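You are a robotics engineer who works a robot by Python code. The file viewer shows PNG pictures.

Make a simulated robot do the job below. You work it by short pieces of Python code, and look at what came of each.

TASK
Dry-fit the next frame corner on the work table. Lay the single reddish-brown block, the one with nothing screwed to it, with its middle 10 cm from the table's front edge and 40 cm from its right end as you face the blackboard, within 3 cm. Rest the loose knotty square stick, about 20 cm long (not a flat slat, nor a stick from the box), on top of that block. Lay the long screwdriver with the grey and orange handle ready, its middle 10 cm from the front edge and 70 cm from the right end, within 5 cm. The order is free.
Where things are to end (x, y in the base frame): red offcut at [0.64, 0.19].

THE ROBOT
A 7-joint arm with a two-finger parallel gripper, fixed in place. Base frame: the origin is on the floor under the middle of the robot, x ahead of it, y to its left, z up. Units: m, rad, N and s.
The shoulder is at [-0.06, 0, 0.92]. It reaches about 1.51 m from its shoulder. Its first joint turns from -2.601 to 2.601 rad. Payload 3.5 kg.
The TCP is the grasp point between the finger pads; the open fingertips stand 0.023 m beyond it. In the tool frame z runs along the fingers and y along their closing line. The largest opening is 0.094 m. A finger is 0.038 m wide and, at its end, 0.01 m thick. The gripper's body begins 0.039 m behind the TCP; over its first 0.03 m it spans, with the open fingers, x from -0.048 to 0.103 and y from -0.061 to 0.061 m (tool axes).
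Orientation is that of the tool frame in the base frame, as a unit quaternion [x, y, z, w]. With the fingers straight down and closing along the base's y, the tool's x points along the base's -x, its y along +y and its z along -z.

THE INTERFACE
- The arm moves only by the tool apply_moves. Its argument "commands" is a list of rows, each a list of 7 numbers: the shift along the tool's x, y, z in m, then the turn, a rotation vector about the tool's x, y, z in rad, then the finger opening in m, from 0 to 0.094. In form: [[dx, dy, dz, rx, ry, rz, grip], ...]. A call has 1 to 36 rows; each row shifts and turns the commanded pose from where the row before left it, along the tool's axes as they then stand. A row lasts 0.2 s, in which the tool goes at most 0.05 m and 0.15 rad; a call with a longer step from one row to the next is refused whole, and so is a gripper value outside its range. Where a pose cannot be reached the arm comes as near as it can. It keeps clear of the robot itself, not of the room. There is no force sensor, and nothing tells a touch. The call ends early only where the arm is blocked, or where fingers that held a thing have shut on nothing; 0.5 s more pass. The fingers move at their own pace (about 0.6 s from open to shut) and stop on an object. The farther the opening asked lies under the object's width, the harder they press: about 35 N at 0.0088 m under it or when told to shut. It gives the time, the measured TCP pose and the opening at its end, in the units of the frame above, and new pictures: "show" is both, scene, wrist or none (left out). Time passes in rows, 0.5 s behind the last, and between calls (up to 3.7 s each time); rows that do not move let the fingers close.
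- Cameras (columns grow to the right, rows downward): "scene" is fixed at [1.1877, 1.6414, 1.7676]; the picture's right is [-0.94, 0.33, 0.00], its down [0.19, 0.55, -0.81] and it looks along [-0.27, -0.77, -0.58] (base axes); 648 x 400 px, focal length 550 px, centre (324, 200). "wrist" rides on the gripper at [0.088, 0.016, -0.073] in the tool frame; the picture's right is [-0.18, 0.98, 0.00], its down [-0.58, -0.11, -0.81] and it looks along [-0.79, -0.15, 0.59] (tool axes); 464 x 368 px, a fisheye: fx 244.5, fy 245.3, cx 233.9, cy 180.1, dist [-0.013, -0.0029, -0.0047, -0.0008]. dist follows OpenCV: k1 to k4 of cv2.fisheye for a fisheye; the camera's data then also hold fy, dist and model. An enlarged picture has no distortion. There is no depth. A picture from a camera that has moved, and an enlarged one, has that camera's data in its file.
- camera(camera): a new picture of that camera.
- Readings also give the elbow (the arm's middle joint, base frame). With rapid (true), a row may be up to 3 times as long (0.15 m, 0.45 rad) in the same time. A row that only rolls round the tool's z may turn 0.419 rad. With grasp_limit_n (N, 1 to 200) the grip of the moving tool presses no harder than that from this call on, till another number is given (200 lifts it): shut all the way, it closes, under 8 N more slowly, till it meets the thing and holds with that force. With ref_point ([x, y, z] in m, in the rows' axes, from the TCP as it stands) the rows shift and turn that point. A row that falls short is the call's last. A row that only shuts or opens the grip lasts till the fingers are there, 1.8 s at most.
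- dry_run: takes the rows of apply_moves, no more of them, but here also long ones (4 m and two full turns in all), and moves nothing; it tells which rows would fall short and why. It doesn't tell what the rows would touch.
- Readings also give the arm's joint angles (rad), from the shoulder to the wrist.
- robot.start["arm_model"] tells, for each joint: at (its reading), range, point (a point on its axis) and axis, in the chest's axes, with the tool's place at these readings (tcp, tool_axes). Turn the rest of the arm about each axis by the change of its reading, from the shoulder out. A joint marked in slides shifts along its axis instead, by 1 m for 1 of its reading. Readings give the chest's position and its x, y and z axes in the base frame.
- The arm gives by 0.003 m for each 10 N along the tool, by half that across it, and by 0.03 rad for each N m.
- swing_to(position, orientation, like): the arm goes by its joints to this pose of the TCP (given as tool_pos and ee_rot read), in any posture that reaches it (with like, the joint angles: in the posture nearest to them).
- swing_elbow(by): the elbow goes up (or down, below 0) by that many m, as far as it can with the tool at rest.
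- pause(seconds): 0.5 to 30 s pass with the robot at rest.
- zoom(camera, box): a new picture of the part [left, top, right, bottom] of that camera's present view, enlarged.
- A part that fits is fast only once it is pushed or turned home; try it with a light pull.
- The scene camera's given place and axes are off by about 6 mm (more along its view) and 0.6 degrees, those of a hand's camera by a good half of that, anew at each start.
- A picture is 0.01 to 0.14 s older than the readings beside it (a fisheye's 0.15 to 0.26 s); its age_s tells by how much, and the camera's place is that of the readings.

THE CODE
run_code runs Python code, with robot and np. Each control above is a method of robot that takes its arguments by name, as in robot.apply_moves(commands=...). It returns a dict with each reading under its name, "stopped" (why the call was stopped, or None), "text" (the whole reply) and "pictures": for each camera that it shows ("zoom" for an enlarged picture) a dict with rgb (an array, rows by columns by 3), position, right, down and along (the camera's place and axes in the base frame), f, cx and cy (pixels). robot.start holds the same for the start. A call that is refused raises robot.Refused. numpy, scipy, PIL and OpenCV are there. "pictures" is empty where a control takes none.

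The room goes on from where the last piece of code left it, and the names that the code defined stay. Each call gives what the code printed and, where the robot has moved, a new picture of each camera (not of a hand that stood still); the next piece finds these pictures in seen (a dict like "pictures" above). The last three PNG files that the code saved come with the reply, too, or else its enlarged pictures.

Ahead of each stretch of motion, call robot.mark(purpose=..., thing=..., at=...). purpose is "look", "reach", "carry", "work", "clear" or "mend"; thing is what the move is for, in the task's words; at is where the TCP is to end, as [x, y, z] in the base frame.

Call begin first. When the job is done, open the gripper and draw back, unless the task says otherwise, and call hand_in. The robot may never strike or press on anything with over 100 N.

Request:
begin()

```text
The code runs in /workdir/runs/start0.
clock: 0.0
tool_pos: [0.4205, 0.6709, 1.0022]
ee_rot: [-0.001, 1.0, -0.001, 0.0]
finger_gap: 0.0943
joint angles: [-0.948, 1.869, 0.18, 0.145, 0.0, -1.869, 0.949]
elbow: [0.3657, 0.5927, 1.1422]
chest position: [-0.0597, 0.0008, 0.9199]
chest axes: [[1.0, -0.0002, 0.0004], [0.0002, 1.0, -0.0013], [-0.0004, 0.0013, 1.0]]
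at 0 s; pictures: scene, wrist
```

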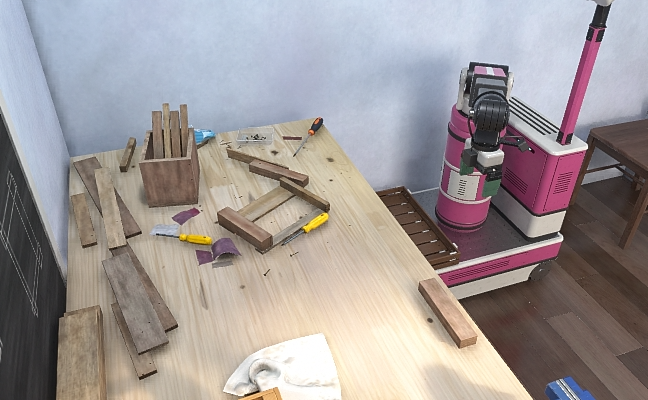

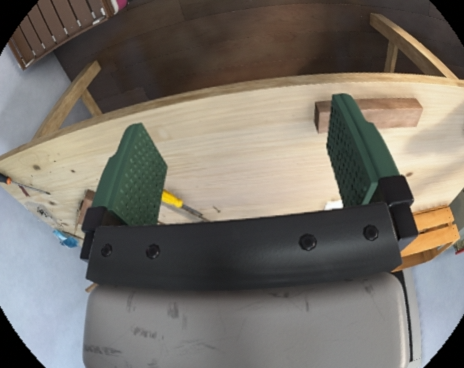

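```python
print(robot.start.keys())
print(robot.start['text'])
print(robot.start['arm_model'])
for k,p in robot.start['pictures'].items():
    print(k,{a:b for a,b in p.items() if a!='rgb'})
from PIL import Image
z1=robot.zoom(camera='scene',box=[180,100,360,210])
z2=robot.zoom(camera='scene',box=[180,160,360,280])
z3=robot.zoom(camera='scene',box=[50,90,230,220])
for i,z in enumerate([z1,z2,z3]):
    p=z['pictures']['zoom']; print({a:b for a,b in p.items() if a!='rgb'},p['rgb'].shape)
```

```text
dict_keys(['stopped', 'text', 'clock', 'tool_pos', 'ee_rot', 'finger_gap', 'joint angles', 'elbow', 'chest position', 'chest axes', 'pictures', 'arm_model'])
clock: 0.0
tool_pos: [0.4205, 0.6709, 1.0022]
ee_rot: [-0.001, 1.0, -0.001, 0.0]
finger_gap: 0.0943
joint angles: [-0.948, 1.869, 0.18, 0.145, 0.0, -1.869, 0.949]
elbow: [0.3657, 0.5927, 1.1422]
chest position: [-0.0597, 0.0008, 0.9199]
chest axes: [[1.0, -0.0002, 0.0004], [0.0002, 1.0, -0.0013], [-0.0004, 0.0013, 1.0]]
{'at': [-0.94859, 1.86995, 0.17959, 0.14434, 0.0, -1.8696, 0.94876], 'range': [[-2.56563, 2.56563], [0.66323, 2.40855], [0.0, 0.40143], [0.0, 0.40143], [-2.86234, 2.86234], [-2.00713, 2.00713], [-3.00197, 3.00197]], 'point': [[0.0003, -0.001, -0.1291], [0.0004, -0.0012, 0.0009], [0.3344, 0.4641, 0.1781], [0.4259, 0.5916, 0.2266], [0.4259, 0.5916, 0.2266], [0.4816, 0.6692, 0.2561], [0.4816, 0.6693, 0.1911]], 'axis': [[-0.0004, 0.0013, -1.0], [0.8125, -0.5829, -0.0011], [0.5571, 0.7761, 0.2954], [0.5571, 0.7761, 0.2954], [0.5571, 0.7761, 0.2954], [0.8125, -0.5829, -0.0011], [-0.0002, 0.0016, -1.0]], 'slides': [False, False, True, True, False, False, False], 'tcp': [0.4816, 0.6694, 0.0841], 'tool_axes': [[-1.0, 0.0002, 0.0002], [0.0002, 1.0, 0.0016], [-0.0002, 0.0016, -1.0]]}
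scene {'position': array([1.1877, 1.6414, 1.7676]), 'right': array([-0.9444,  0.3289,  0.    ]), 'down': array([ 0.1921,  0.5516, -0.8117]), 'along': array([-0.267 , -0.7666, -0.584 ]), 'f': 549.5, 'cx': 324.0, 'cy': 200.0, 'age_s': 0.046}
wrist {'position': array([0.3329, 0.6886, 1.0744]), 'right': array([ 0.1838,  0.9829, -0.0019]), 'down': array([ 0.58  , -0.1069,  0.8076]), 'along': array([ 0.7936, -0.1496, -0.5898]), 'f': 244.5, 'cx': 233.9, 'cy': 180.1, 'fy': 245.3, 'dist': array([-0.013 , -0.0029, -0.0047, -0.0008]), 'model': 'fisheye', 'age_s': 0.199}
{'position': array([1.1877, 1.6414, 1.7676]), 'right': array([-0.9444,  0.3289,  0.    ]), 'down': array([ 0.1921,  0.5516, -0.8117]), 'along': array([-0.267 , -0.7666, -0.584 ]), 'f': 1978.2, 'cx': 518.4, 'cy': 362.0, 'age_s': 0.046} (400, 648, 3)
{'position': array([1.1877, 1.6414, 1.7676]), 'right': array([-0.9444,  0.3289,  0.    ]), 'down': array([ 0.1921,  0.5516, -0.8117]), 'along': array([-0.267 , -0.7666, -0.584 ]), 'f': 1831.7, 'cx': 504.0, 'cy': 133.3, 'age_s': 0.046} (400, 648, 3)
{'position': array([1.1877, 1.6414, 1.7676]), 'right': array([-0.9444,  0.3289,  0.    ]), 'down': array([ 0.1921,  0.5516, -0.8117]), 'along': array([-0.267 , -0.7666, -0.584 ]), 'f': 1690.8, 'cx': 890.2, 'cy': 338.5, 'age_s': 0.046} (400, 648, 3)
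at 0 s; pictures: 002_zoom.png, 003_zoom.png, 004_zoom.png
```

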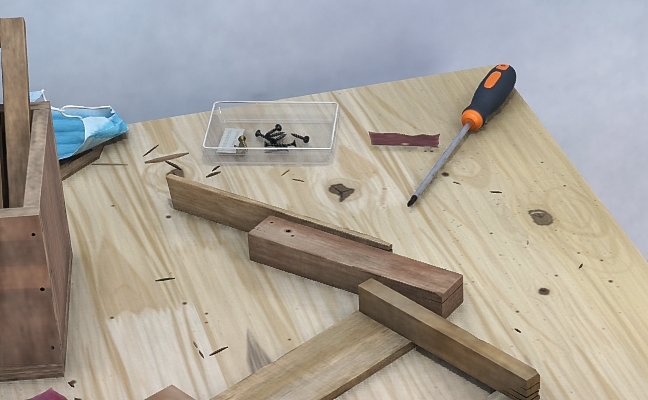

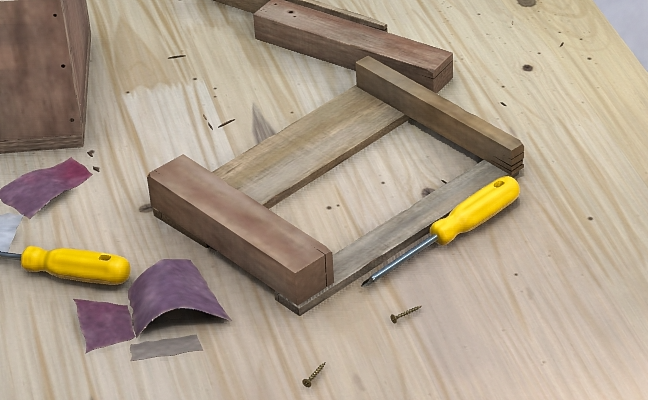

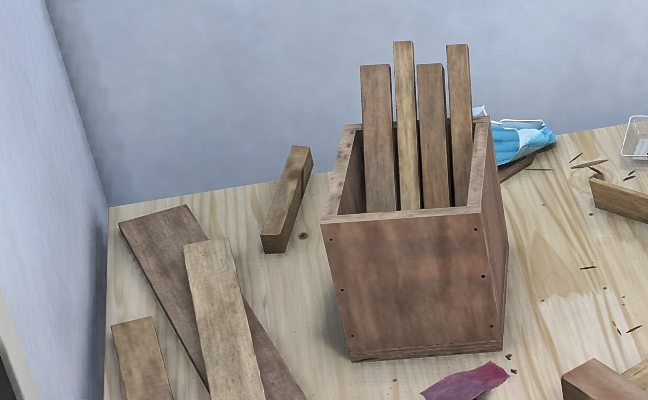

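```python
Z={}
def zoom(name,box,cam='scene'):
    z=robot.zoom(camera=cam,box=box); Z[name]=z['pictures']['zoom']; return Z[name]
zoom('block',[390,270,520,350]); zoom('stick',[80,125,188,192]); zoom('sd',[255,105,363,172])
```

```text
at 0 s; pictures: 005_zoom.png, 006_zoom.png, 007_zoom.png
```

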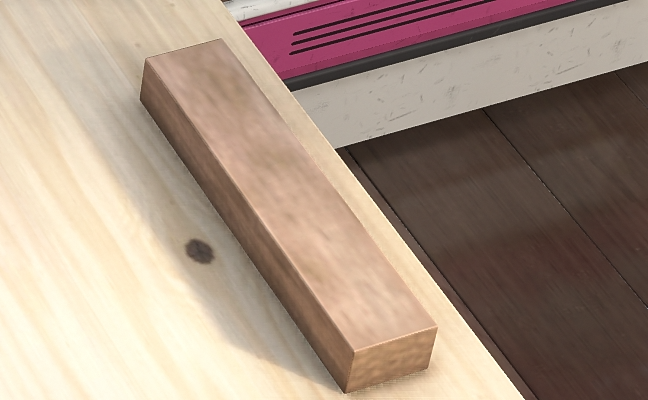

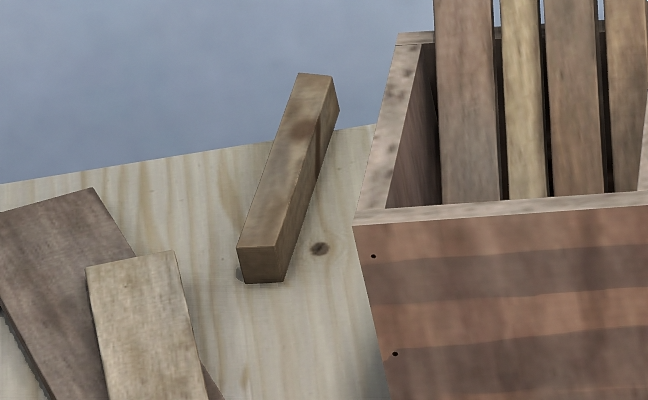

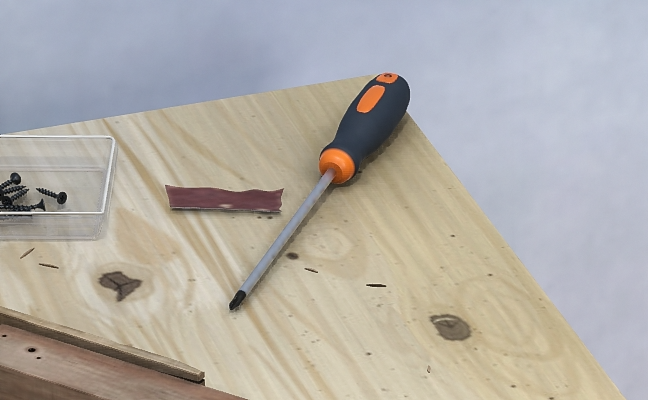

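```python
zoom('l1',[40,230,250,400]); zoom('l2',[200,280,420,400]); zoom('wr',[290,50,464,190],'wrist')
```

```text
at 0 s; pictures: 008_zoom.png, 009_zoom.png, 010_zoom.png
```

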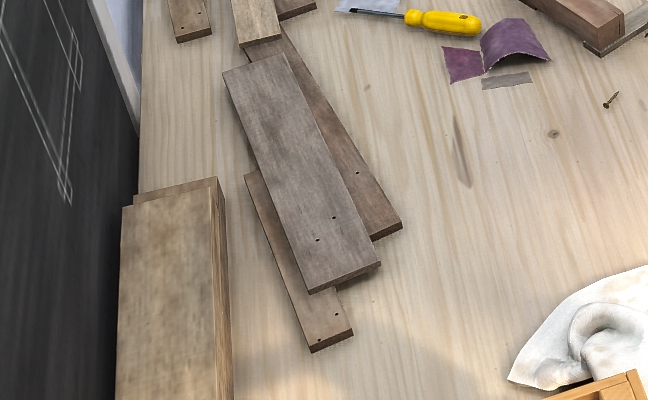

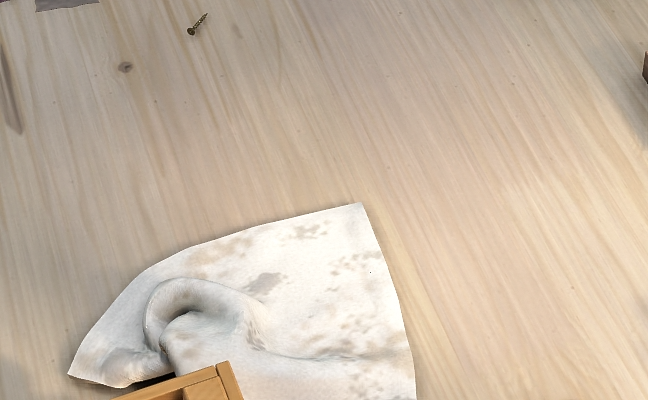

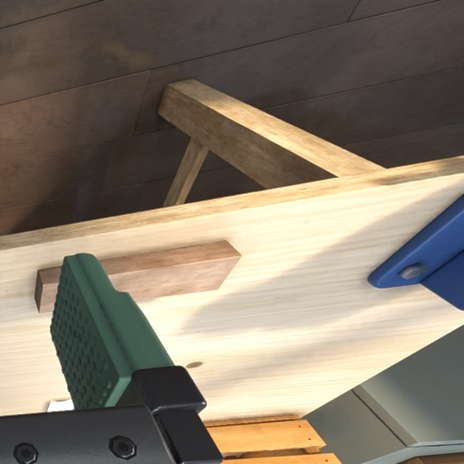

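```python
import cv2
from scipy.spatial.transform import Rotation as Rot
def ray(p,u,v):
    if p.get('model')=='fisheye':
        K=np.array([[p['f'],0,p['cx']],[0,p['fy'],p['cy']],[0,0,1]])
        x,y=cv2.fisheye.undistortPoints(np.array([[[u,v]]],float),K,np.array(p['dist'],float))[0,0]
    else:
        x,y=(u-p['cx'])/p['f'],(v-p['cy'])/p.get('fy',p['f'])
    d=p['along']+x*p['right']+y*p['down']
    return np.array(p['position']),d/np.linalg.norm(d)
def onz(p,u,v,z):
    o,d=ray(p,u,v); return o+d*(z-o[2])/d[2]
def tri(*rs):
    A=np.zeros((3,3));b=np.zeros(3)
    for o,d in rs:
        M=np.eye(3)-np.outer(d,d);A+=M;b+=M@o
    x=np.linalg.solve(A,b)
    return x,[round(float(np.linalg.norm(np.cross(x-o,d))),4) for o,d in rs]
def proj(p,X):
    q=np.array(X)-p['position']; c=np.array([q@p['right'],q@p['down'],q@p['along']])
    if p.get('model')=='fisheye':
        r=np.hypot(c[0],c[1]); th=np.arctan2(r,c[2]); k=p['dist']
        td=th*(1+k[0]*th**2+k[1]*th**4+k[2]*th**6+k[3]*th**8)
        return np.array([p['cx']+p['f']*td*c[0]/r,p['cy']+p['fy']*td*c[1]/r])
    return np.array([p['cx']+p['f']*c[0]/c[2],p['cy']+p['f']*c[1]/c[2]])
np.set_printoptions(precision=4,suppress=True)
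print({a:b for a,b in Z['wr'].items() if a!='rgb'})
for n,a,b in [("C'",(428,369),(226,240)),("C",(437,327),(242,256)),("D",(354,351),(218,289)),("B",(222,39),(43,285)),("A",(145,58),(39,313))]:
    print(n,tri(ray(Z['block'],*a),ray(Z['wr'],*b)))
zoom('wl',[0,130,120,250],'wrist');zoom('wm',[140,160,240,240],'wrist')
```

```text
{'position': array([0.3329, 0.6886, 1.0744]), 'right': array([ 0.1838,  0.9829, -0.0019]), 'down': array([ 0.58  , -0.1069,  0.8076]), 'along': array([ 0.7936, -0.1496, -0.5898]), 'f': 300.1, 'cx': -70.4, 'cy': 373.1, 'age_s': 0.199}
C' (array([0.577 , 0.9728, 0.7584]), [0.0071, 0.0071])
C (array([0.5778, 0.973 , 0.7879]), [0.0071, 0.0071])
D (array([0.6213, 0.9731, 0.7879]), [0.007, 0.007])
B (array([0.5806, 0.7728, 0.7852]), [0.0066, 0.0066])
A (array([0.6248, 0.7728, 0.7854]), [0.0065, 0.0065])
at 0 s; pictures: 011_zoom.png, 012_zoom.png
```

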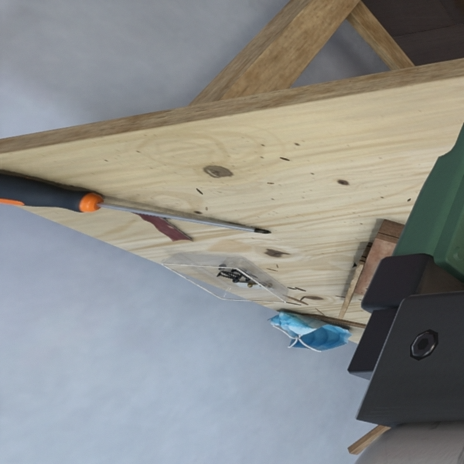

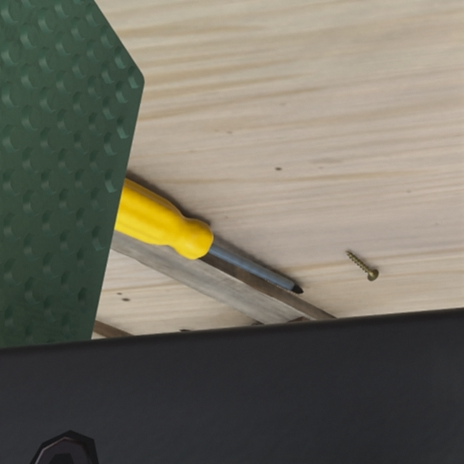

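```python
S=robot.start['pictures']['scene']; W0=robot.start['pictures']['wrist']
Z['z1']=z1['pictures']['zoom'];Z['z2']=z2['pictures']['zoom'];Z['z3']=z3['pictures']['zoom']
print('sd tip',tri(ray(Z['sd'],231,308),ray(Z['wl'],270,232)))
print('knot',tri(ray(Z['sd'],450,326),ray(Z['wl'],218,171)))
print('knot2',tri(ray(Z['z1'],544,291),ray(Z['wl'],343,182)))
print('knot3',tri(ray(Z['sd'],119,285),ray(Z['wl'],276,253)))
print('ytip',tri(ray(Z['z2'],362,285),ray(Z['wm'],303,292)))
print('screw',tri(ray(Z['z2'],394,319),ray(Z['wm'],373,275)))
for zt in (0.75,0.76):
    print('---',zt)
    print('front edge',onz(Z['sd'],408,113,zt),onz(Z['sd'],621,399,zt),onz(Z['block'],221,0,zt),onz(Z['block'],519,399,zt),onz(S,532,399,zt))
    print('right end',onz(Z['sd'],370,76,zt),onz(Z['sd'],0,135,zt),onz(Z['stick'],372,124,zt),onz(Z['stick'],0,184,zt),onz(Z['z3'],109,207,zt))
    print('stick bottom',onz(Z['stick'],245,283,zt),onz(Z['stick'],283,281,zt),onz(Z['stick'],339,109,zt))
    print('stick top',[onz(Z['stick'],*a,zt+.025) for a in [(236,247),(275,246),(332,76),(298,72)]])
    print('sd',onz(Z['sd'],231,308,zt+.003),onz(Z['sd'],331,172,zt+.012),onz(Z['sd'],392,80,zt+.018))
    print('box bottom',onz(Z['z3'],351,362,zt),onz(Z['z3'],502,351,zt),onz(Z['z3'],509,250,zt))
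```

```text
sd tip (array([0.7383, 0.0199, 0.7494]), [0.0006, 0.0006])
knot (array([0.6195, 0.0759, 0.7449]), [0.001, 0.001])
knot2 (array([0.6624, 0.2063, 0.7474]), [0.0018, 0.0018])
knot3 (array([ 0.7935, -0.0321,  0.7471]), [0.0004, 0.0004])
ytip (array([0.912 , 0.4898, 0.7578]), [0.0038, 0.0038])
screw (array([0.8984, 0.5392, 0.7575]), [0.0036, 0.0036])
--- 0.75
front edge [ 0.5577 -0.1787  0.75  ] [0.5563 0.1891 0.75  ] [0.5477 0.7079 0.75  ] [0.5472 0.9917 0.75  ] [0.5445 1.1287 0.75  ]
right end [ 0.5645 -0.2368  0.75  ] [ 0.8182 -0.2373  0.75  ] [ 1.2417 -0.2366  0.75  ] [ 1.4572 -0.2363  0.75  ] [ 1.4893 -0.237   0.75  ]
stick bottom [ 1.3238 -0.0744  0.75  ] [ 1.3031 -0.0695  0.75  ] [ 1.2597 -0.2624  0.75  ]
stick top [array([ 1.3235, -0.0731,  0.775 ]), array([ 1.3026, -0.0669,  0.775 ]), array([ 1.2592, -0.2591,  0.775 ]), array([ 1.2787, -0.2712,  0.775 ])]
sd [0.7396 0.0245 0.753 ] [ 0.6368 -0.0986  0.762 ] [ 0.5637 -0.1934  0.768 ]
box bottom [1.2507 0.1647 0.75  ] [1.1036 0.196  0.75  ] [1.0672 0.0072 0.75  ]
--- 0.76
front edge [ 0.5639 -0.1608  0.76  ] [0.5625 0.2034 0.76  ] [0.554  0.7171 0.76  ] [0.5535 0.9981 0.76  ] [0.5508 1.1337 0.76  ]
right end [ 0.5707 -0.2183  0.76  ] [ 0.8218 -0.2188  0.76  ] [ 1.2412 -0.2182  0.76  ] [ 1.4545 -0.2178  0.76  ] [ 1.4864 -0.2185  0.76  ]
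stick bottom [ 1.3224 -0.0576  0.76  ] [ 1.302  -0.0527  0.76  ] [ 1.259  -0.2437  0.76  ]
stick top [array([ 1.3221, -0.0558,  0.785 ]), array([ 1.3014, -0.0497,  0.785 ]), array([ 1.2585, -0.24  ,  0.785 ]), array([ 1.2778, -0.2519,  0.785 ])]
sd [0.744  0.0404 0.763 ] [ 0.6423 -0.0813  0.772 ] [ 0.5699 -0.175   0.778 ]
box bottom [1.2501 0.1793 0.76  ] [1.1044 0.2102 0.76  ] [1.0684 0.0233 0.76  ]
at 0 s; pictures: none, as the robot has not moved
```

```python
zoom('rob',[410,50,570,220]);zoom('grip',[440,130,548,200]);zoom('wall',[540,120,648,220])
```

```text
at 0 s; pictures: 013_zoom.png, 014_zoom.png, 015_zoom.png
```

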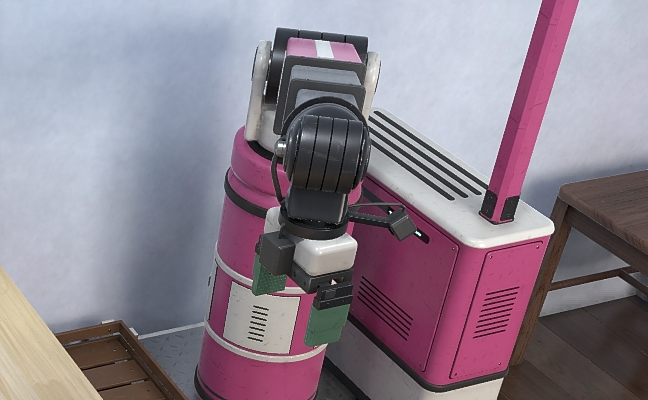

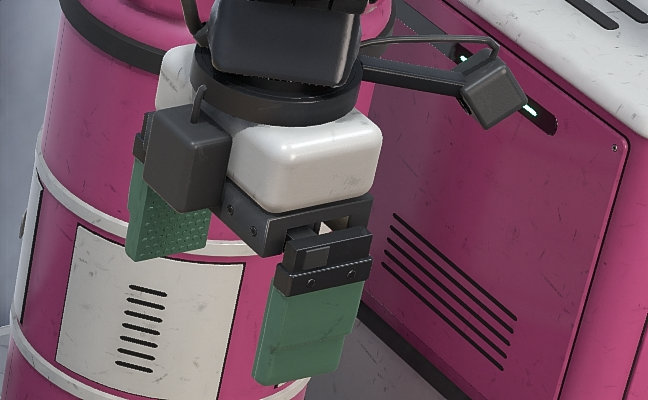

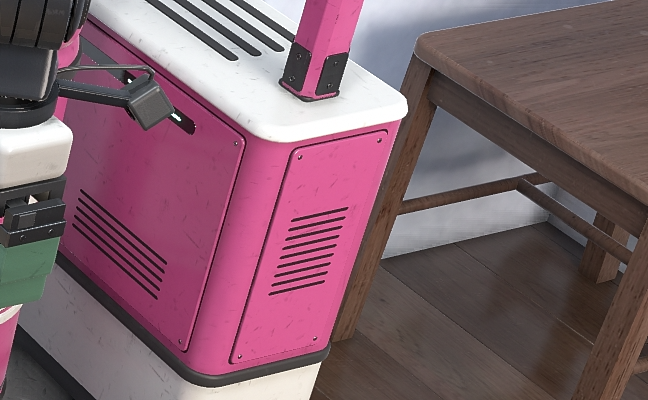

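```python
print('wall',onz(Z['wall'],385,258,0),onz(Z['wall'],545,222,0))
T=np.array(robot.start['tool_pos']);R0=Rot.from_quat(robot.start['ee_rot'])
for y in (-0.057,-0.047,0.047,0.057):
    print(y,proj(Z['grip'],T+R0.apply([0,y,0.023])),proj(W0,T+R0.apply([0,y,0.023])))
def vert(p,u,v,xy):
    x,_=tri(ray(p,u,v),(np.array([xy[0],xy[1],0]),np.array([0,0,1.])));return x,_
print(vert(Z['z3'],321,222,(1.2507,0.1647)),vert(Z['z3'],481,212,(1.1036,0.196)))
h=vert(Z['z3'],321,222,(1.2507,0.1647))[0][2]
print([onz(Z['z3'],*a,h) for a in [(321,222),(481,212),(490,116),(343,125)]])
for a in [(361,66),(394,42),(468,44)]:
    print([onz(Z['z3'],*a,z) for z in (0.98,1.0,1.02,1.04)])
```

```text
wall [-1.0687 -0.3356  0.    ] [-1.3554 -0.3355  0.    ]
-0.057 [187.8575 239.4224] [137.8692 149.8862]
-0.047 [199.4649 250.5837] [152.2765 147.1919]
0.047 [314.8953 361.5777] [319.1344 124.381 ]
0.057 [327.8904 374.0734] [336.6993 122.8753]
(array([1.2496, 0.1647, 0.9156]), [0.0011, 0.0011]) (array([1.1026, 0.1961, 0.9154]), [0.001, 0.001])
[array([1.2485, 0.1646, 0.9156]), array([1.1017, 0.1964, 0.9156]), array([1.065 , 0.0041, 0.9156]), array([ 1.2131, -0.0266,  0.9156])]
[array([ 1.1836, -0.0243,  0.98  ]), array([1.1837, 0.018 , 1.    ]), array([1.1838, 0.0603, 1.02  ]), array([1.1839, 0.1026, 1.04  ])]
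[array([ 1.1457, -0.0703,  0.98  ]), array([ 1.1468, -0.0268,  1.    ]), array([1.1479, 0.0167, 1.02  ]), array([1.1489, 0.0601, 1.04  ])]
[array([ 1.0727, -0.0398,  0.98  ]), array([1.0756, 0.0029, 1.    ]), array([1.0785, 0.0456, 1.02  ]), array([1.0814, 0.0883, 1.04  ])]
at 0 s; pictures: none, as the robot has not moved
```

```python
from scipy.spatial.transform import Slerp
from scipy.interpolate import CubicSpline, PchipInterpolator
print([onz(Z['wr'],*a,0.78) for a in [(242,256),(218,289),(43,285),(39,313)]])
print([onz(Z['block'],*a,0.78) for a in [(437,327),(354,351),(222,39),(145,58)]])
def down(xang):
    # fingers down, tool x pointing at base angle xang (deg)
    a=np.radians(xang); x=np.array([np.cos(a),np.sin(a),0]); z=np.array([0,0,-1.]); 
    return Rot.from_matrix(np.c_[x,np.cross(z,x),z])
cmd={'p':np.array(robot.start['tool_pos']),'R':Rot.from_quat(robot.start['ee_rot']),'g':0.094}
def blend(P,rad):
    P=[np.array(p,float) for p in P]; out=[P[0]]
    for i in range(1,len(P)-1):
        a,b,c=P[i-1],P[i],P[i+1]; la,lc=np.linalg.norm(a-b),np.linalg.norm(c-b)
        r=rad[i-1] if hasattr(rad,'__len__') else rad
        s=b+(a-b)/la*min(r,la*(0.7 if i==1 else 0.5)); e=b+(c-b)/lc*min(r,lc*(0.7 if i==len(P)-2 else 0.5))
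        for t in np.linspace(0,1,21): out.append((1-t)**2*s+2*t*(1-t)*b+t*t*e)
    out.append(P[-1]); return np.array(out)
def plan(way,R1=None,g=None,vmax=0.045,wmax=0.135,rad=0.08,rspan=(0,1),gspan=(0,1),acc=0.015):
    C=blend([cmd['p']]+list(way),rad); s=np.r_[0,np.cumsum(np.linalg.norm(np.diff(C,axis=0),axis=1))]; L=s[-1]
    R0=cmd['R']; R1=R0 if R1 is None else R1; g0=cmd['g']; g=g0 if g is None else g
    rv=(R0.inv()*R1).as_rotvec()
    for n in range(2,80):
        k=np.arange(n)+0.5; m=min(max(1.,vmax/acc),n/2)
        v=np.minimum(1,np.minimum(k,n-k)/m); u=np.r_[0,np.cumsum(v)]/v.sum()
        ur=np.clip((u-rspan[0])/(rspan[1]-rspan[0]),0,1)
        if np.diff(u).max()*L<=vmax and np.diff(ur).max()*np.linalg.norm(rv)<=wmax and np.abs(np.diff(np.r_[0,np.diff(u),0])).max()*L<=acc*1.05: break
    ug=np.clip((u-gspan[0])/(gspan[1]-gspan[0]),0,1)
    Ps=np.stack([np.interp(u*L,s,C[:,i]) for i in range(3)],1); Rs=[R0*Rot.from_rotvec(rv*a) for a in ur]
    rows=[[*map(float,Rs[i].inv().apply(Ps[i+1]-Ps[i])),*map(float,(Rs[i].inv()*Rs[i+1]).as_rotvec()),float(min(0.094,max(0,g0+(g-g0)*ug[i+1])))] for i in range(n)]
    return rows
def after(rows):
    p,R=cmd['p'].copy(),cmd['R']
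    for r in rows: p=p+R.apply(r[:3]); R=R*Rot.from_rotvec(r[3:6])
    return p,R,rows[-1][6]
def run(rows,**k):
    global last
    r=robot.apply_moves(commands=rows,**k); cmd['p'],cmd['R'],cmd['g']=after(rows); last=r
    print(len(rows),'rows; stopped:',r['stopped'],'pos',r['tool_pos'],'err',np.array(r['tool_pos'])-cmd['p'],'roterr',(Rot.from_quat(r['ee_rot'])*cmd['R'].inv()).as_rotvec(),'gap',r['finger_gap'],'q',r['joint angles'])
    return r
tgt=[0.597,0.878,0.865]
rows=plan([[0.585,0.862,0.93],tgt],down(270),g=0.085,rspan=(0,0.97))
print(robot.dry_run(commands=rows)['text'])
robot.mark(purpose='reach',thing='reddish-brown block',at=[0.597,0.878,0.78])
r=run(rows)
```

```text
[array([0.5792, 0.9857, 0.78  ]), array([0.6236, 0.9855, 0.78  ]), array([0.5793, 0.7787, 0.78  ]), array([0.6243, 0.7787, 0.78  ])]
[array([0.5784, 0.963 , 0.78  ]), array([0.6217, 0.9627, 0.78  ]), array([0.5802, 0.7617, 0.78  ]), array([0.6242, 0.7611, 0.78  ])]
every row is in reach
15 rows; stopped: None pos [0.5967, 0.8764, 0.8657] err [-0.0003 -0.0016  0.0007] roterr [-0.0028 -0.0028 -0.0057] gap 0.0853 q [-0.927, 1.679, 0.297, 0.264, -0.003, -1.677, -0.641]
at 4 s; pictures: scene, wrist
```

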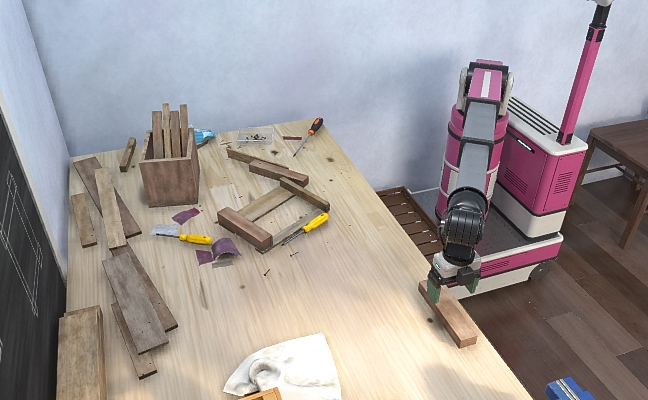

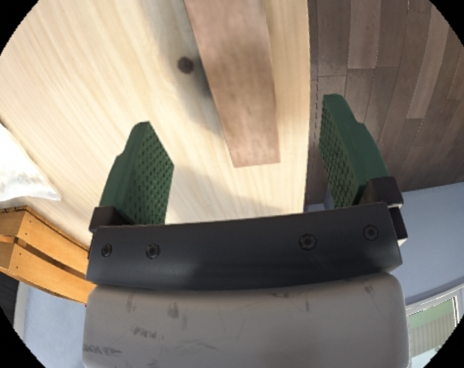

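```python
W1=seen['wrist']; P1=(np.array(last['tool_pos']),Rot.from_quat(last['ee_rot']))
zoom('w1',[150,20,330,200],'wrist'); zoom('g1',[395,255,503,322]); zoom('w1f',[100,60,380,220],'wrist')
```

```text
at 4 s; pictures: 019_zoom.png, 020_zoom.png, 021_zoom.png
```

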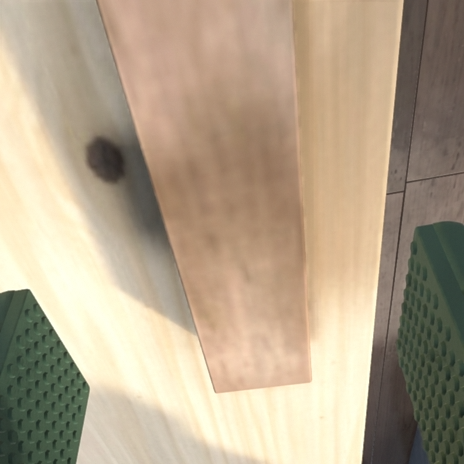

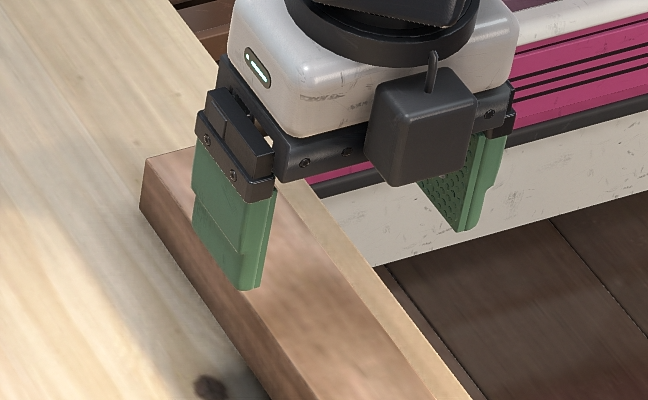

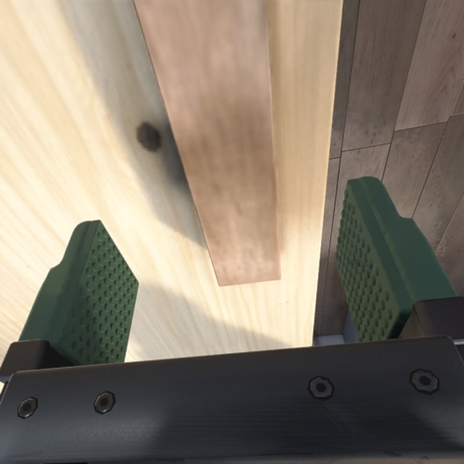

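```python
from scipy.optimize import least_squares
Z['S']=S;Z['W0']=W0;Z['W1']=W1
def isS(p): return abs(p['position'][2]-1.7676)<1e-3
def corr(p,x):
    d=x[0:6] if isS(p) else x[6:12]
    M=np.c_[p['right'],p['down'],p['along']]; M2=M@Rot.from_rotvec(d[3:]).as_matrix()
    q=dict(p); q['position']=p['position']+M@d[:3]; q['right'],q['down'],q['along']=M2.T; return q
pts={'C':([('block',437,327),('wr',242,256),('w1',311,381)],None),
'D':([('block',354,351),('wr',218,289),('w1',216,392)],None),
'K':([('block',200,251),('wr',194,364),('w1',105,159)],0),
"C'":([('block',428,369),('wr',226,240)],0),
'B':([('block',222,39),('wr',43,285)],None),
'A':([('block',145,58),('wr',39,313)],None),
'k1':([('sd',450,326),('wl',218,171)],0),'k2':([('z1',544,291),('wl',343,182)],0),'k3':([('sd',119,285),('wl',276,253)],0),
'tip':([('sd',231,308),('wl',270,232)],0.002),'ytip':([('z2',362,285),('wm',303,292)],0.002),'screw':([('z2',394,319),('wm',373,275)],0.004)}
front=[('sd',408,113),('sd',621,399),('block',221,0),('block',519,399),('w1',403,0),('w1',363,463)]
rightend=[('sd',370,76),('sd',0,135),('stick',372,124),('stick',0,184)]
def BA(useprior=True,show=True):
    names=list(pts)
    X0=np.array([tri(*[ray(Z[n],u,v) for n,u,v in pts[k][0]])[0] for k in names])
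    x0=np.r_[np.zeros(12),0.75,0.54,-0.21,0,X0.ravel()]
    def res(x):
        r=list(x[:12]/np.r_[.005,.005,.01,[.008]*3,[.003]*3,[.005]*3])
        zt,xf,yr,yaw=x[12:16]; C={n:corr(p,x) for n,p in Z.items()}
        w=0.004 if useprior else 1
        r+=[(xf-0.54)/w,(yr+0.21)/w,yaw/0.03]
        for i,k in enumerate(names):
            X=x[16+3*i:19+3*i]
            for n,u,v in pts[k][0]:
                o,d=ray(C[n],u,v); D=np.linalg.norm(X-o)
                r+=list(np.cross(X-o,d)/(0.001+D*(0.0005 if isS(Z[n]) else 0.004)))
            if pts[k][1] is not None: r.append((X[2]-zt-pts[k][1])/0.001)
        for n,u,v in front:
            X=onz(C[n],u,v,zt); r.append((X[0]-xf+yaw*(X[1]-0.19))/0.002)
        for n,u,v in rightend:
            X=onz(C[n],u,v,zt); r.append((X[1]-yr-yaw*(X[0]-0.64))/0.003)
        return np.array(r)
    s=least_squares(res,x0); x=s.x; sd=np.sqrt(np.diag(np.linalg.inv(s.jac.T@s.jac)))
    if show:
        print('cost',s.cost,'scene',x[:6],'wrist',x[6:12],'table',x[12:16],sd[12:16])
        for i,k in enumerate(names): print(k,x[16+3*i:19+3*i])
    return x
xa=BA(False); xb=BA()
w=corr(Z['w1'],xb); zb=xb[18]
print([onz(w,*a,zb) for a in [(97,0),(216,392),(291,0),(311,381)]])
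```

```text
cost 553.1885563098389 scene [ 0.0025 -0.0043  0.037   0.0115  0.0107  0.0115] wrist [-0.0071  0.0092  0.0114 -0.0067 -0.0145 -0.0207] table [ 0.7914  0.5457 -0.201  -0.0136] [0.0041 0.0033 0.01   0.0046]
C [0.5799 0.9566 0.8066]
D [0.6202 0.9558 0.8075]
K [0.6491 0.8804 0.7972]
C' [0.5774 0.9552 0.7878]
B [0.572  0.7557 0.8027]
A [0.6143 0.755  0.8026]
k1 [0.6079 0.113  0.7913]
k2 [0.6489 0.233  0.7911]
k3 [0.7718 0.0035 0.7914]
tip [0.7197 0.0542 0.7934]
ytip [0.89   0.4905 0.7924]
screw [0.8778 0.5396 0.7939]
cost 554.1814431926238 scene [ 0.0017 -0.0031  0.0344  0.013   0.011   0.0137] wrist [-0.0073  0.0089  0.0106 -0.0062 -0.0174 -0.0197] table [ 0.7904  0.5436 -0.2087 -0.0167] [0.0038 0.0025 0.0037 0.0039]
C [0.5803 0.9567 0.8058]
D [0.6208 0.9558 0.8067]
K [0.6497 0.8799 0.7963]
C' [0.5778 0.9552 0.7868]
B [0.5718 0.7551 0.8019]
A [0.6142 0.7543 0.8018]
k1 [0.6062 0.1087 0.7904]
k2 [0.6477 0.2294 0.7901]
k3 [ 0.7704 -0.0021  0.7905]
tip [0.7182 0.0492 0.7925]
ytip [0.89   0.4877 0.7915]
screw [0.8778 0.5371 0.7929]
[array([0.6252, 0.8301, 0.8058]), array([0.6248, 0.9655, 0.8058]), array([0.5844, 0.8376, 0.8058]), array([0.5846, 0.9643, 0.8058])]
at 4 s; pictures: none, as the robot has not moved
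```

```python
print([onz(Z[n],u,v,0.75) for n,u,v in pts['K'][0]])
pts['K']=([('block',200,251),('w1',105,159)],0)
xa=BA(False); xb=BA()
w=corr(Z['w1'],xb); zb=xb[18]
print([onz(w,*a,zb) for a in [(97,0),(216,392),(291,0),(311,381)]])
```

```text
[array([0.6434, 0.8633, 0.75  ]), array([0.8269, 1.0676, 0.75  ]), array([0.639 , 0.8743, 0.75  ])]
cost 3.334104276947962 scene [ 0.0012 -0.0004  0.0008  0.0012  0.0078 -0.0017] wrist [-0.0012  0.0014  0.002  -0.0021 -0.002  -0.0019] table [ 0.7607  0.5444 -0.217   0.0064] [0.0043 0.0032 0.01   0.0046]
C [0.5722 0.9718 0.7907]
D [0.6158 0.9717 0.7909]
K [0.637  0.8725 0.7608]
C' [0.5713 0.9717 0.7608]
B [0.5731 0.7726 0.7909]
A [0.6168 0.7722 0.791 ]
k1 [0.6106 0.0986 0.7607]
k2 [0.6524 0.2227 0.7607]
k3 [ 0.7815 -0.0102  0.7606]
tip [0.7271 0.0405 0.7627]
ytip [0.8998 0.4921 0.7629]
screw [0.8867 0.5428 0.7646]
cost 3.885699165324608 scene [ 0.0008 -0.0012  0.006   0.0007  0.0098 -0.0011] wrist [-0.0006  0.0015  0.0021 -0.0015 -0.0021 -0.0014] table [ 0.7619  0.5426 -0.2109  0.0047] [0.004  0.0025 0.0037 0.0039]
C [0.5715 0.9714 0.7914]
D [0.6149 0.9712 0.7916]
K [0.636  0.8724 0.7619]
C' [0.5707 0.9715 0.762 ]
B [0.5722 0.7731 0.7918]
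A [0.6158 0.7727 0.7919]
k1 [0.6086 0.1027 0.7618]
k2 [0.6504 0.226  0.7619]
k3 [ 0.7786 -0.0058  0.7618]
tip [0.7245 0.0447 0.7639]
ytip [0.8972 0.4936 0.7641]
screw [0.8843 0.544  0.7658]
[array([0.6162, 0.823 , 0.7914]), array([0.6156, 0.971 , 0.7914]), array([0.5715, 0.8315, 0.7914]), array([0.5716, 0.971 , 0.7914])]
at 4 s; pictures: none, as the robot has not moved
```

```python
tgt=[0.594,0.873,0.790]
robot.mark(purpose='reach',thing='reddish-brown block',at=tgt)
rows=plan([tgt],vmax=0.025,acc=0.01,g=0.075)+[[0,0,0,0,0,0,0.03]]
r=run(rows,grasp_limit_n=30)
```

```text
7 rows; stopped: None pos [0.5943, 0.8745, 0.7911] err [0.0003 0.0015 0.0011] roterr [ 0.0014  0.0014 -0.0014] gap 0.0448 q [-0.927, 1.613, 0.291, 0.26, 0.002, -1.611, -0.642]
at 7 s; pictures: scene, wrist
```

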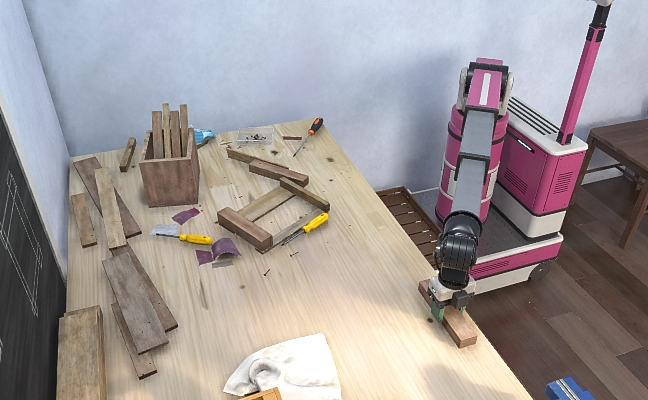

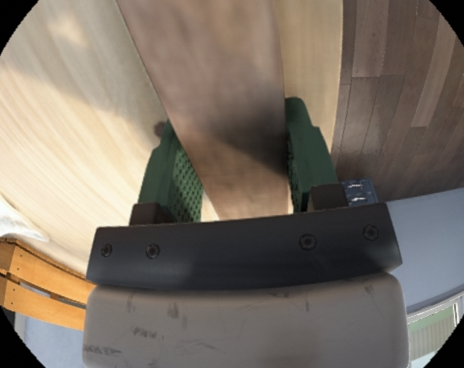

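```python
zt=0.761
c=lambda n:corr(Z[n],xb)
print('frame corners',onz(c('z1'),463,303,zt),onz(c('z1'),443,318,zt),onz(c('z2'),524,172,zt),onz(c('z2'),519,190,zt+.012))
print('sd',onz(c('sd'),231,308,zt+.003),onz(c('sd'),331,172,zt+.012),onz(c('sd'),392,80,zt+.018))
print('stick bottom',onz(c('stick'),245,283,zt),onz(c('stick'),283,281,zt),onz(c('stick'),339,109,zt))
print('stick top',[onz(c('stick'),*a,zt+.025) for a in [(236,247),(275,246),(332,76),(298,72)]])
print('box',[onz(c('z3'),*a,zt+0.165) for a in [(321,222),(481,212),(490,116),(343,125)]])
print('wall',onz(c('wall'),385,258,0),onz(c('wall'),545,222,0))
zoom('g2',[395,275,515,352])
```

```text
frame corners [0.7261 0.219  0.761 ] [0.7507 0.236  0.761 ] [0.7125 0.3849 0.761 ] [0.7316 0.4235 0.773 ]
sd [0.7246 0.045  0.764 ] [ 0.6221 -0.0764  0.773 ] [ 0.5491 -0.1699  0.779 ]
stick bottom [ 1.3001 -0.0504  0.761 ] [ 1.2799 -0.0456  0.761 ] [ 1.2357 -0.2351  0.761 ]
stick top [array([ 1.3   , -0.0484,  0.786 ]), array([ 1.2795, -0.0425,  0.786 ]), array([ 1.2355, -0.2311,  0.786 ]), array([ 1.2545, -0.2428,  0.786 ])]
box [array([1.2288, 0.1872, 0.926 ]), array([1.0848, 0.2178, 0.926 ]), array([1.0473, 0.0291, 0.926 ]), array([ 1.1927, -0.0002,  0.926 ])]
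wall [-1.109  -0.3316  0.    ] [-1.3999 -0.3314  0.    ]
at 7 s; pictures: 024_zoom.png
```

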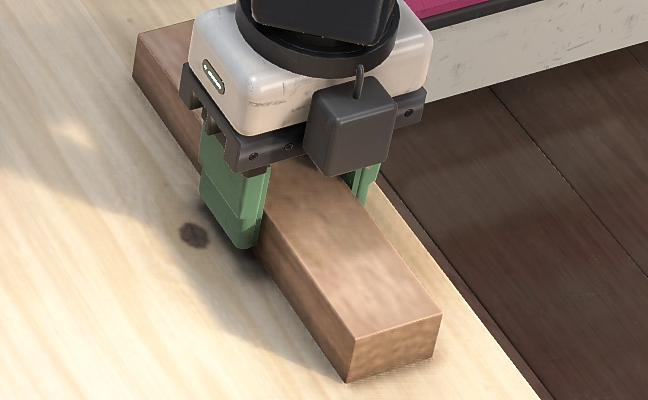

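```python
tgt=[0.64,0.192,0.7905]
robot.mark(purpose='carry',thing='reddish-brown block',at=tgt)
rows=plan([[0.594,0.873,0.86],[0.64,0.192,0.86],tgt],rad=0.06,acc=0.01)
print(robot.dry_run(commands=rows)['text'])
r=run(rows)
```

```text
every row is in reach
22 rows; stopped: None pos [0.6391, 0.1918, 0.7908] err [-0.0009 -0.0002  0.0003] roterr [-0.0042 -0.0014 -0.0014] gap 0.0448 q [-0.269, 1.632, 0.106, 0.08, -0.005, -1.634, -1.3]
at 11 s; pictures: scene, wrist
```

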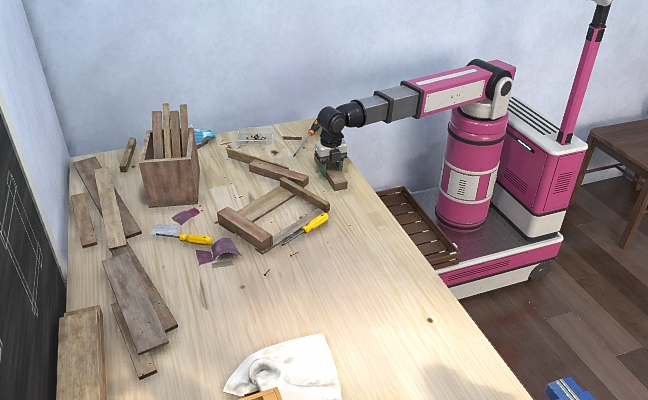

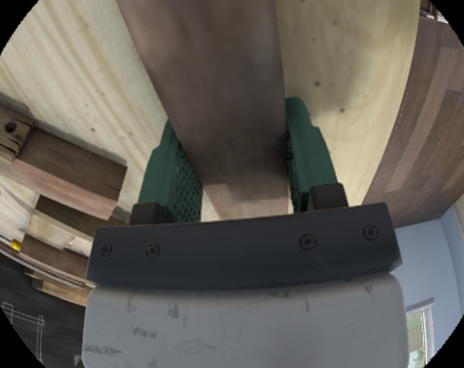

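```python
zoom('b2',[280,130,388,197])
ang=270-13.2
save=dict(cmd)
rows=plan([[0.64,0.192,0.90],[0.93,-0.14,0.91],[1.267,-0.141,0.90],[1.267,-0.141,0.787]],down(ang),g=0.07,rad=[0.06,0.15,0.04])
print(len(rows),robot.dry_run(commands=rows)['text'])
```

```text
25 every row is in reach
at 11 s; pictures: scene, wrist, 028_zoom.png
```

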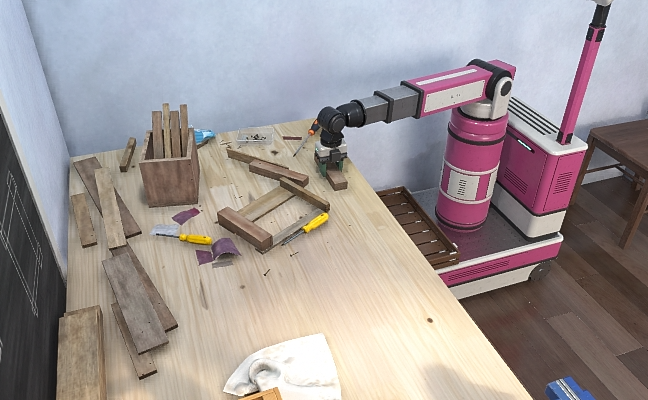

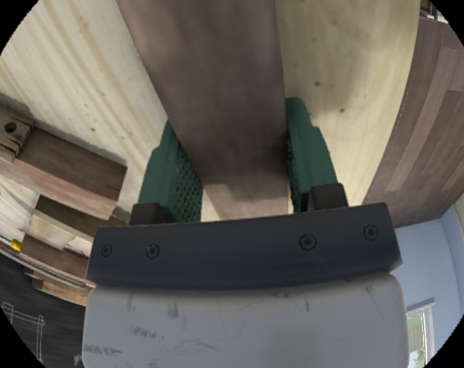

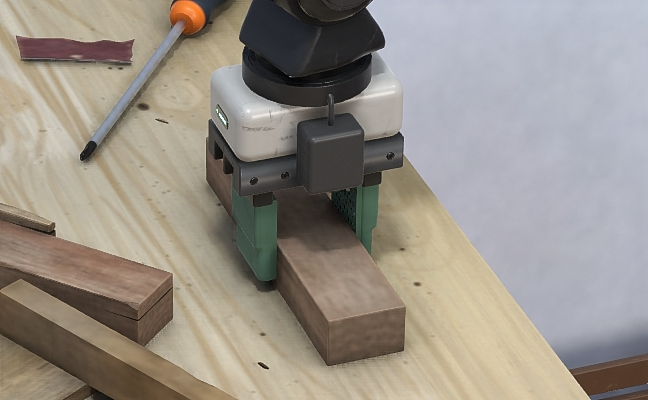

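```python
print('block end',onz(c('b2'),328,365,zt),onz(c('b2'),404,350,zt))
robot.mark(purpose='clear',thing='reddish-brown block',at=[0.64,0.192,0.7905])
r=run([[0,0,0,0,0,0,0.07]])
robot.mark(purpose='reach',thing='knotty square stick',at=[1.267,-0.141,0.79])
rows=plan([[0.64,0.192,0.91],[0.92,-0.135,0.91],[1.22,-0.141,0.90],[1.265,-0.141,0.86]],down(ang),g=0.07,rad=[0.07,0.15,0.04],rspan=(0.15,0.9),acc=0.012)
r=run(rows)
```

```text
block end [0.6608 0.2873 0.761 ] [0.617  0.2874 0.761 ]
1 rows; stopped: None pos [0.6404, 0.1929, 0.7881] err [ 0.0004  0.0009 -0.0024] roterr [ 0.0014 -0.0042 -0.0014] gap 0.0699 q [-0.269, 1.628, 0.106, 0.08, 0.002, -1.625, -1.302]
23 rows; stopped: None pos [1.2646, -0.142, 0.8577] err [-0.0004 -0.001  -0.0023] roterr [ 0.0056 -0.0007 -0.0006] gap 0.0699 q [0.108, 1.653, 0.408, 0.387, 0.005, -1.655, -1.447]
at 18 s; pictures: scene, wrist
```

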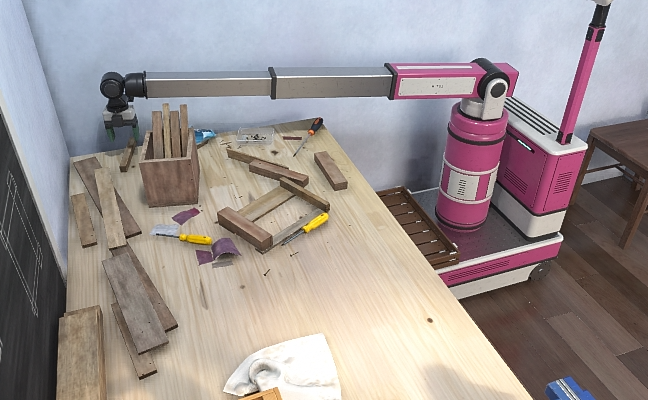

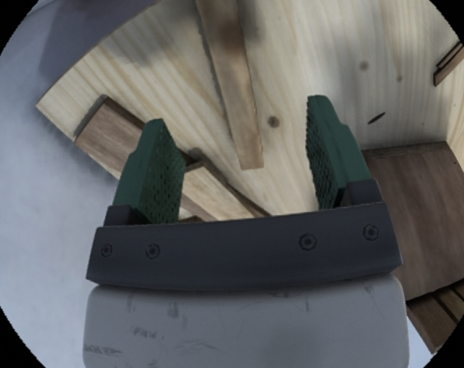

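```python
Z['W2']=seen['wrist']
zoom('w2',[140,0,330,190],'wrist'); zoom('s2',[75,115,183,182]); zoom('b3',[280,135,388,202])
```

```text
at 18 s; pictures: 034_zoom.png, 035_zoom.png, 036_zoom.png
```

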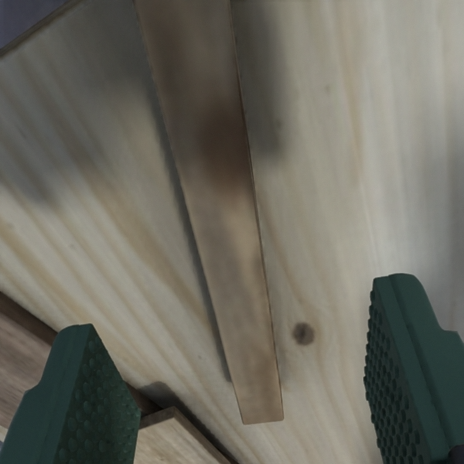

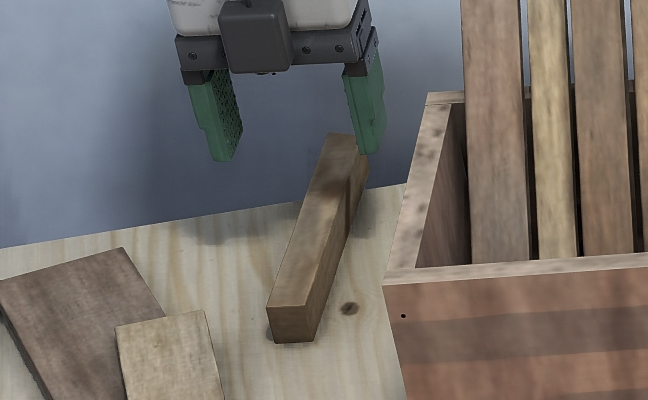

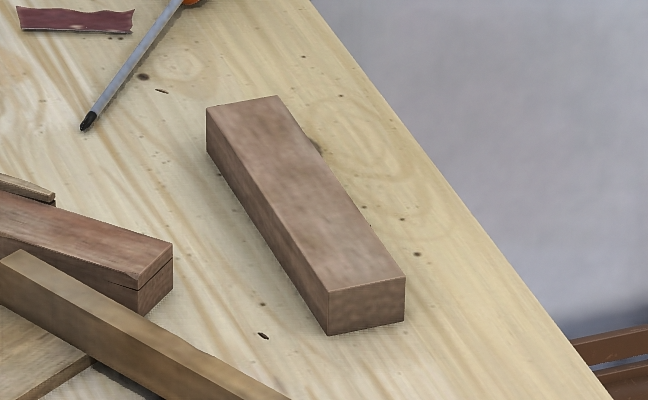

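```python
pts['k4']=([('s2',350,308),('w2',304,334)],0)
pts['s1']=([('s2',266.5,307),('w2',243,424)],None)
pts['s2']=([('s2',305,305.5),('w2',284,420)],None)
rightend+=[('w2',0,55),('w2',78,0)]
xb=BA()
zt=xb[12]; zs=(xb[-1]+xb[-4])/2
print('stick top z',zs)
E=[onz(c('w2'),*a,zs) for a in [(135,0),(243,424),(229,0),(284,420)]];print(E)
print([np.degrees(np.arctan2(*(E[i]-E[i+1])[[1,0]]))%360 for i in (0,2)])
Q=np.array([onz(c('stick'),*a,zs) for a in [(236.5,247),(275,245.5),(332,76),(298,72)]]);print(Q,Q.mean(0))
print('stick bottom',onz(c('stick'),245,283,zt),onz(c('stick'),283,281,zt))
Q=np.array([onz(c('b3'),*a,zt+0.03) for a in [(206,108),(277,95),(406,277),(329,292)]]);print(Q,Q.mean(0))
```

```text
cost 5.1278107339663315 scene [ 0.0001 -0.0005  0.0084  0.0022  0.0107  0.0018] wrist [-0.0012  0.0019  0.0021 -0.0017 -0.0041  0.0001] table [ 0.7627  0.5408 -0.2142  0.0005] [0.0037 0.002  0.0021 0.0022]
C [0.5726 0.9707 0.7921]
D [0.6159 0.9703 0.7924]
K [0.6366 0.8718 0.7628]
C' [0.5717 0.9705 0.7627]
B [0.5724 0.772  0.7922]
A [0.6158 0.7715 0.7923]
k1 [0.6068 0.1015 0.7627]
k2 [0.6488 0.2248 0.7628]
k3 [ 0.7762 -0.0079  0.7627]
tip [0.7223 0.0429 0.7648]
ytip [0.8961 0.4917 0.765 ]
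screw [0.8833 0.5422 0.7666]
k4 [ 1.2547 -0.0778  0.7628]
s1 [ 1.2971 -0.0533  0.7868]
s2 [ 1.2766 -0.0477  0.7868]
stick top z 0.7868211892782321
[array([ 1.2588, -0.2109,  0.7868]), array([ 1.2971, -0.0533,  0.7868]), array([ 1.2388, -0.2019,  0.7868]), array([ 1.2765, -0.0477,  0.7868])]
[np.float64(256.3216847320552), np.float64(256.2783360776443)]
[[ 1.2971 -0.0536  0.7868]
 [ 1.2768 -0.0481  0.7868]
 [ 1.2323 -0.2369  0.7868]
 [ 1.2514 -0.2488  0.7868]] [ 1.2644 -0.1468  0.7868]
stick bottom [ 1.2973 -0.0541  0.7627] [ 1.2771 -0.0493  0.7627]
[[0.6606 0.0886 0.7927]
 [0.6169 0.0883 0.7927]
 [0.617  0.2902 0.7927]
 [0.6608 0.29   0.7927]] [0.6388 0.1893 0.7927]
at 18 s; pictures: none, as the robot has not moved
```

```python
tgt=[1.2637,-0.1465,0.7905]
robot.mark(purpose='reach',thing='knotty square stick',at=tgt)
rows=plan([tgt],down(256.3),vmax=0.025,acc=0.01,g=0.052)+[[0,0,0,0,0,0,0.0]]
r=run(rows,grasp_limit_n=25)
zoom('s3',[75,115,183,182])
```

```text
7 rows; stopped: None pos [1.2636, -0.1474, 0.7886] err [-0.0001 -0.0009 -0.0019] roterr [ 0.006   0.0021 -0.0019] gap 0.0215 q [0.112, 1.602, 0.405, 0.386, 0.005, -1.606, -1.442]
at 21 s; pictures: scene, wrist, 038_zoom.png
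```

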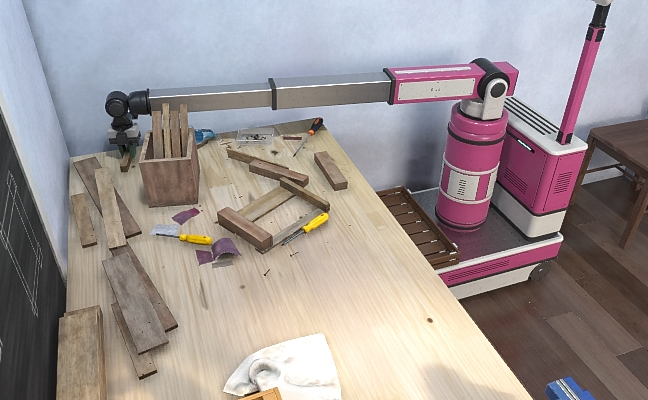

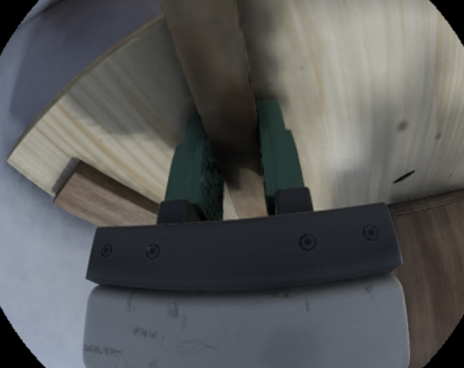

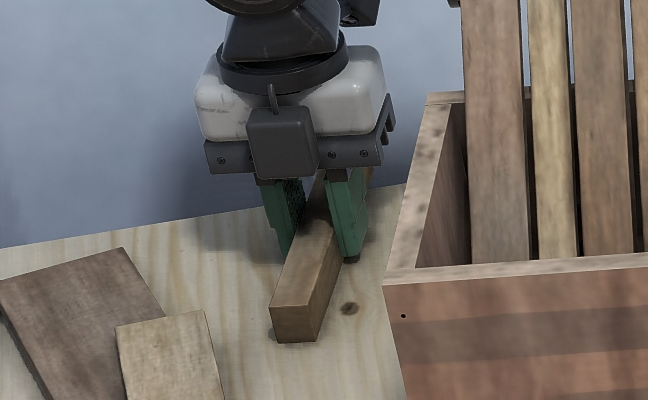

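```python
tgt=[0.6395,0.190,0.8195]
robot.mark(purpose='carry',thing='knotty square stick',at=tgt)
rows=plan([[1.262,-0.155,0.895],[0.90,-0.155,0.90],[0.6395,0.19,0.89],[0.6395,0.19,0.826]],down(270),rad=[0.06,0.10,0.05],rspan=(0.4,0.9),acc=0.01)
rows+=[[0,0,0.004,0,0,0,0.0],[0,0,0.0025,0,0,0,0.0]]
print(robot.dry_run(commands=rows)['text'])
r=run(rows)
zoom('b4',[280,130,388,197])
```

```text
every row is in reach
27 rows; stopped: stopped in row 8: the held thing left the tool; the commanded pose is now the measured one pos [1.1174, -0.156, 0.8955] err [ 0.4779 -0.346   0.076 ] roterr [-0.0014 -0.0014 -0.2382] gap 0.0036 q [0.133, 1.696, 0.337, 0.319, -0.002, -1.693, -1.463]
at 23 s; pictures: scene, wrist, 042_zoom.png
```

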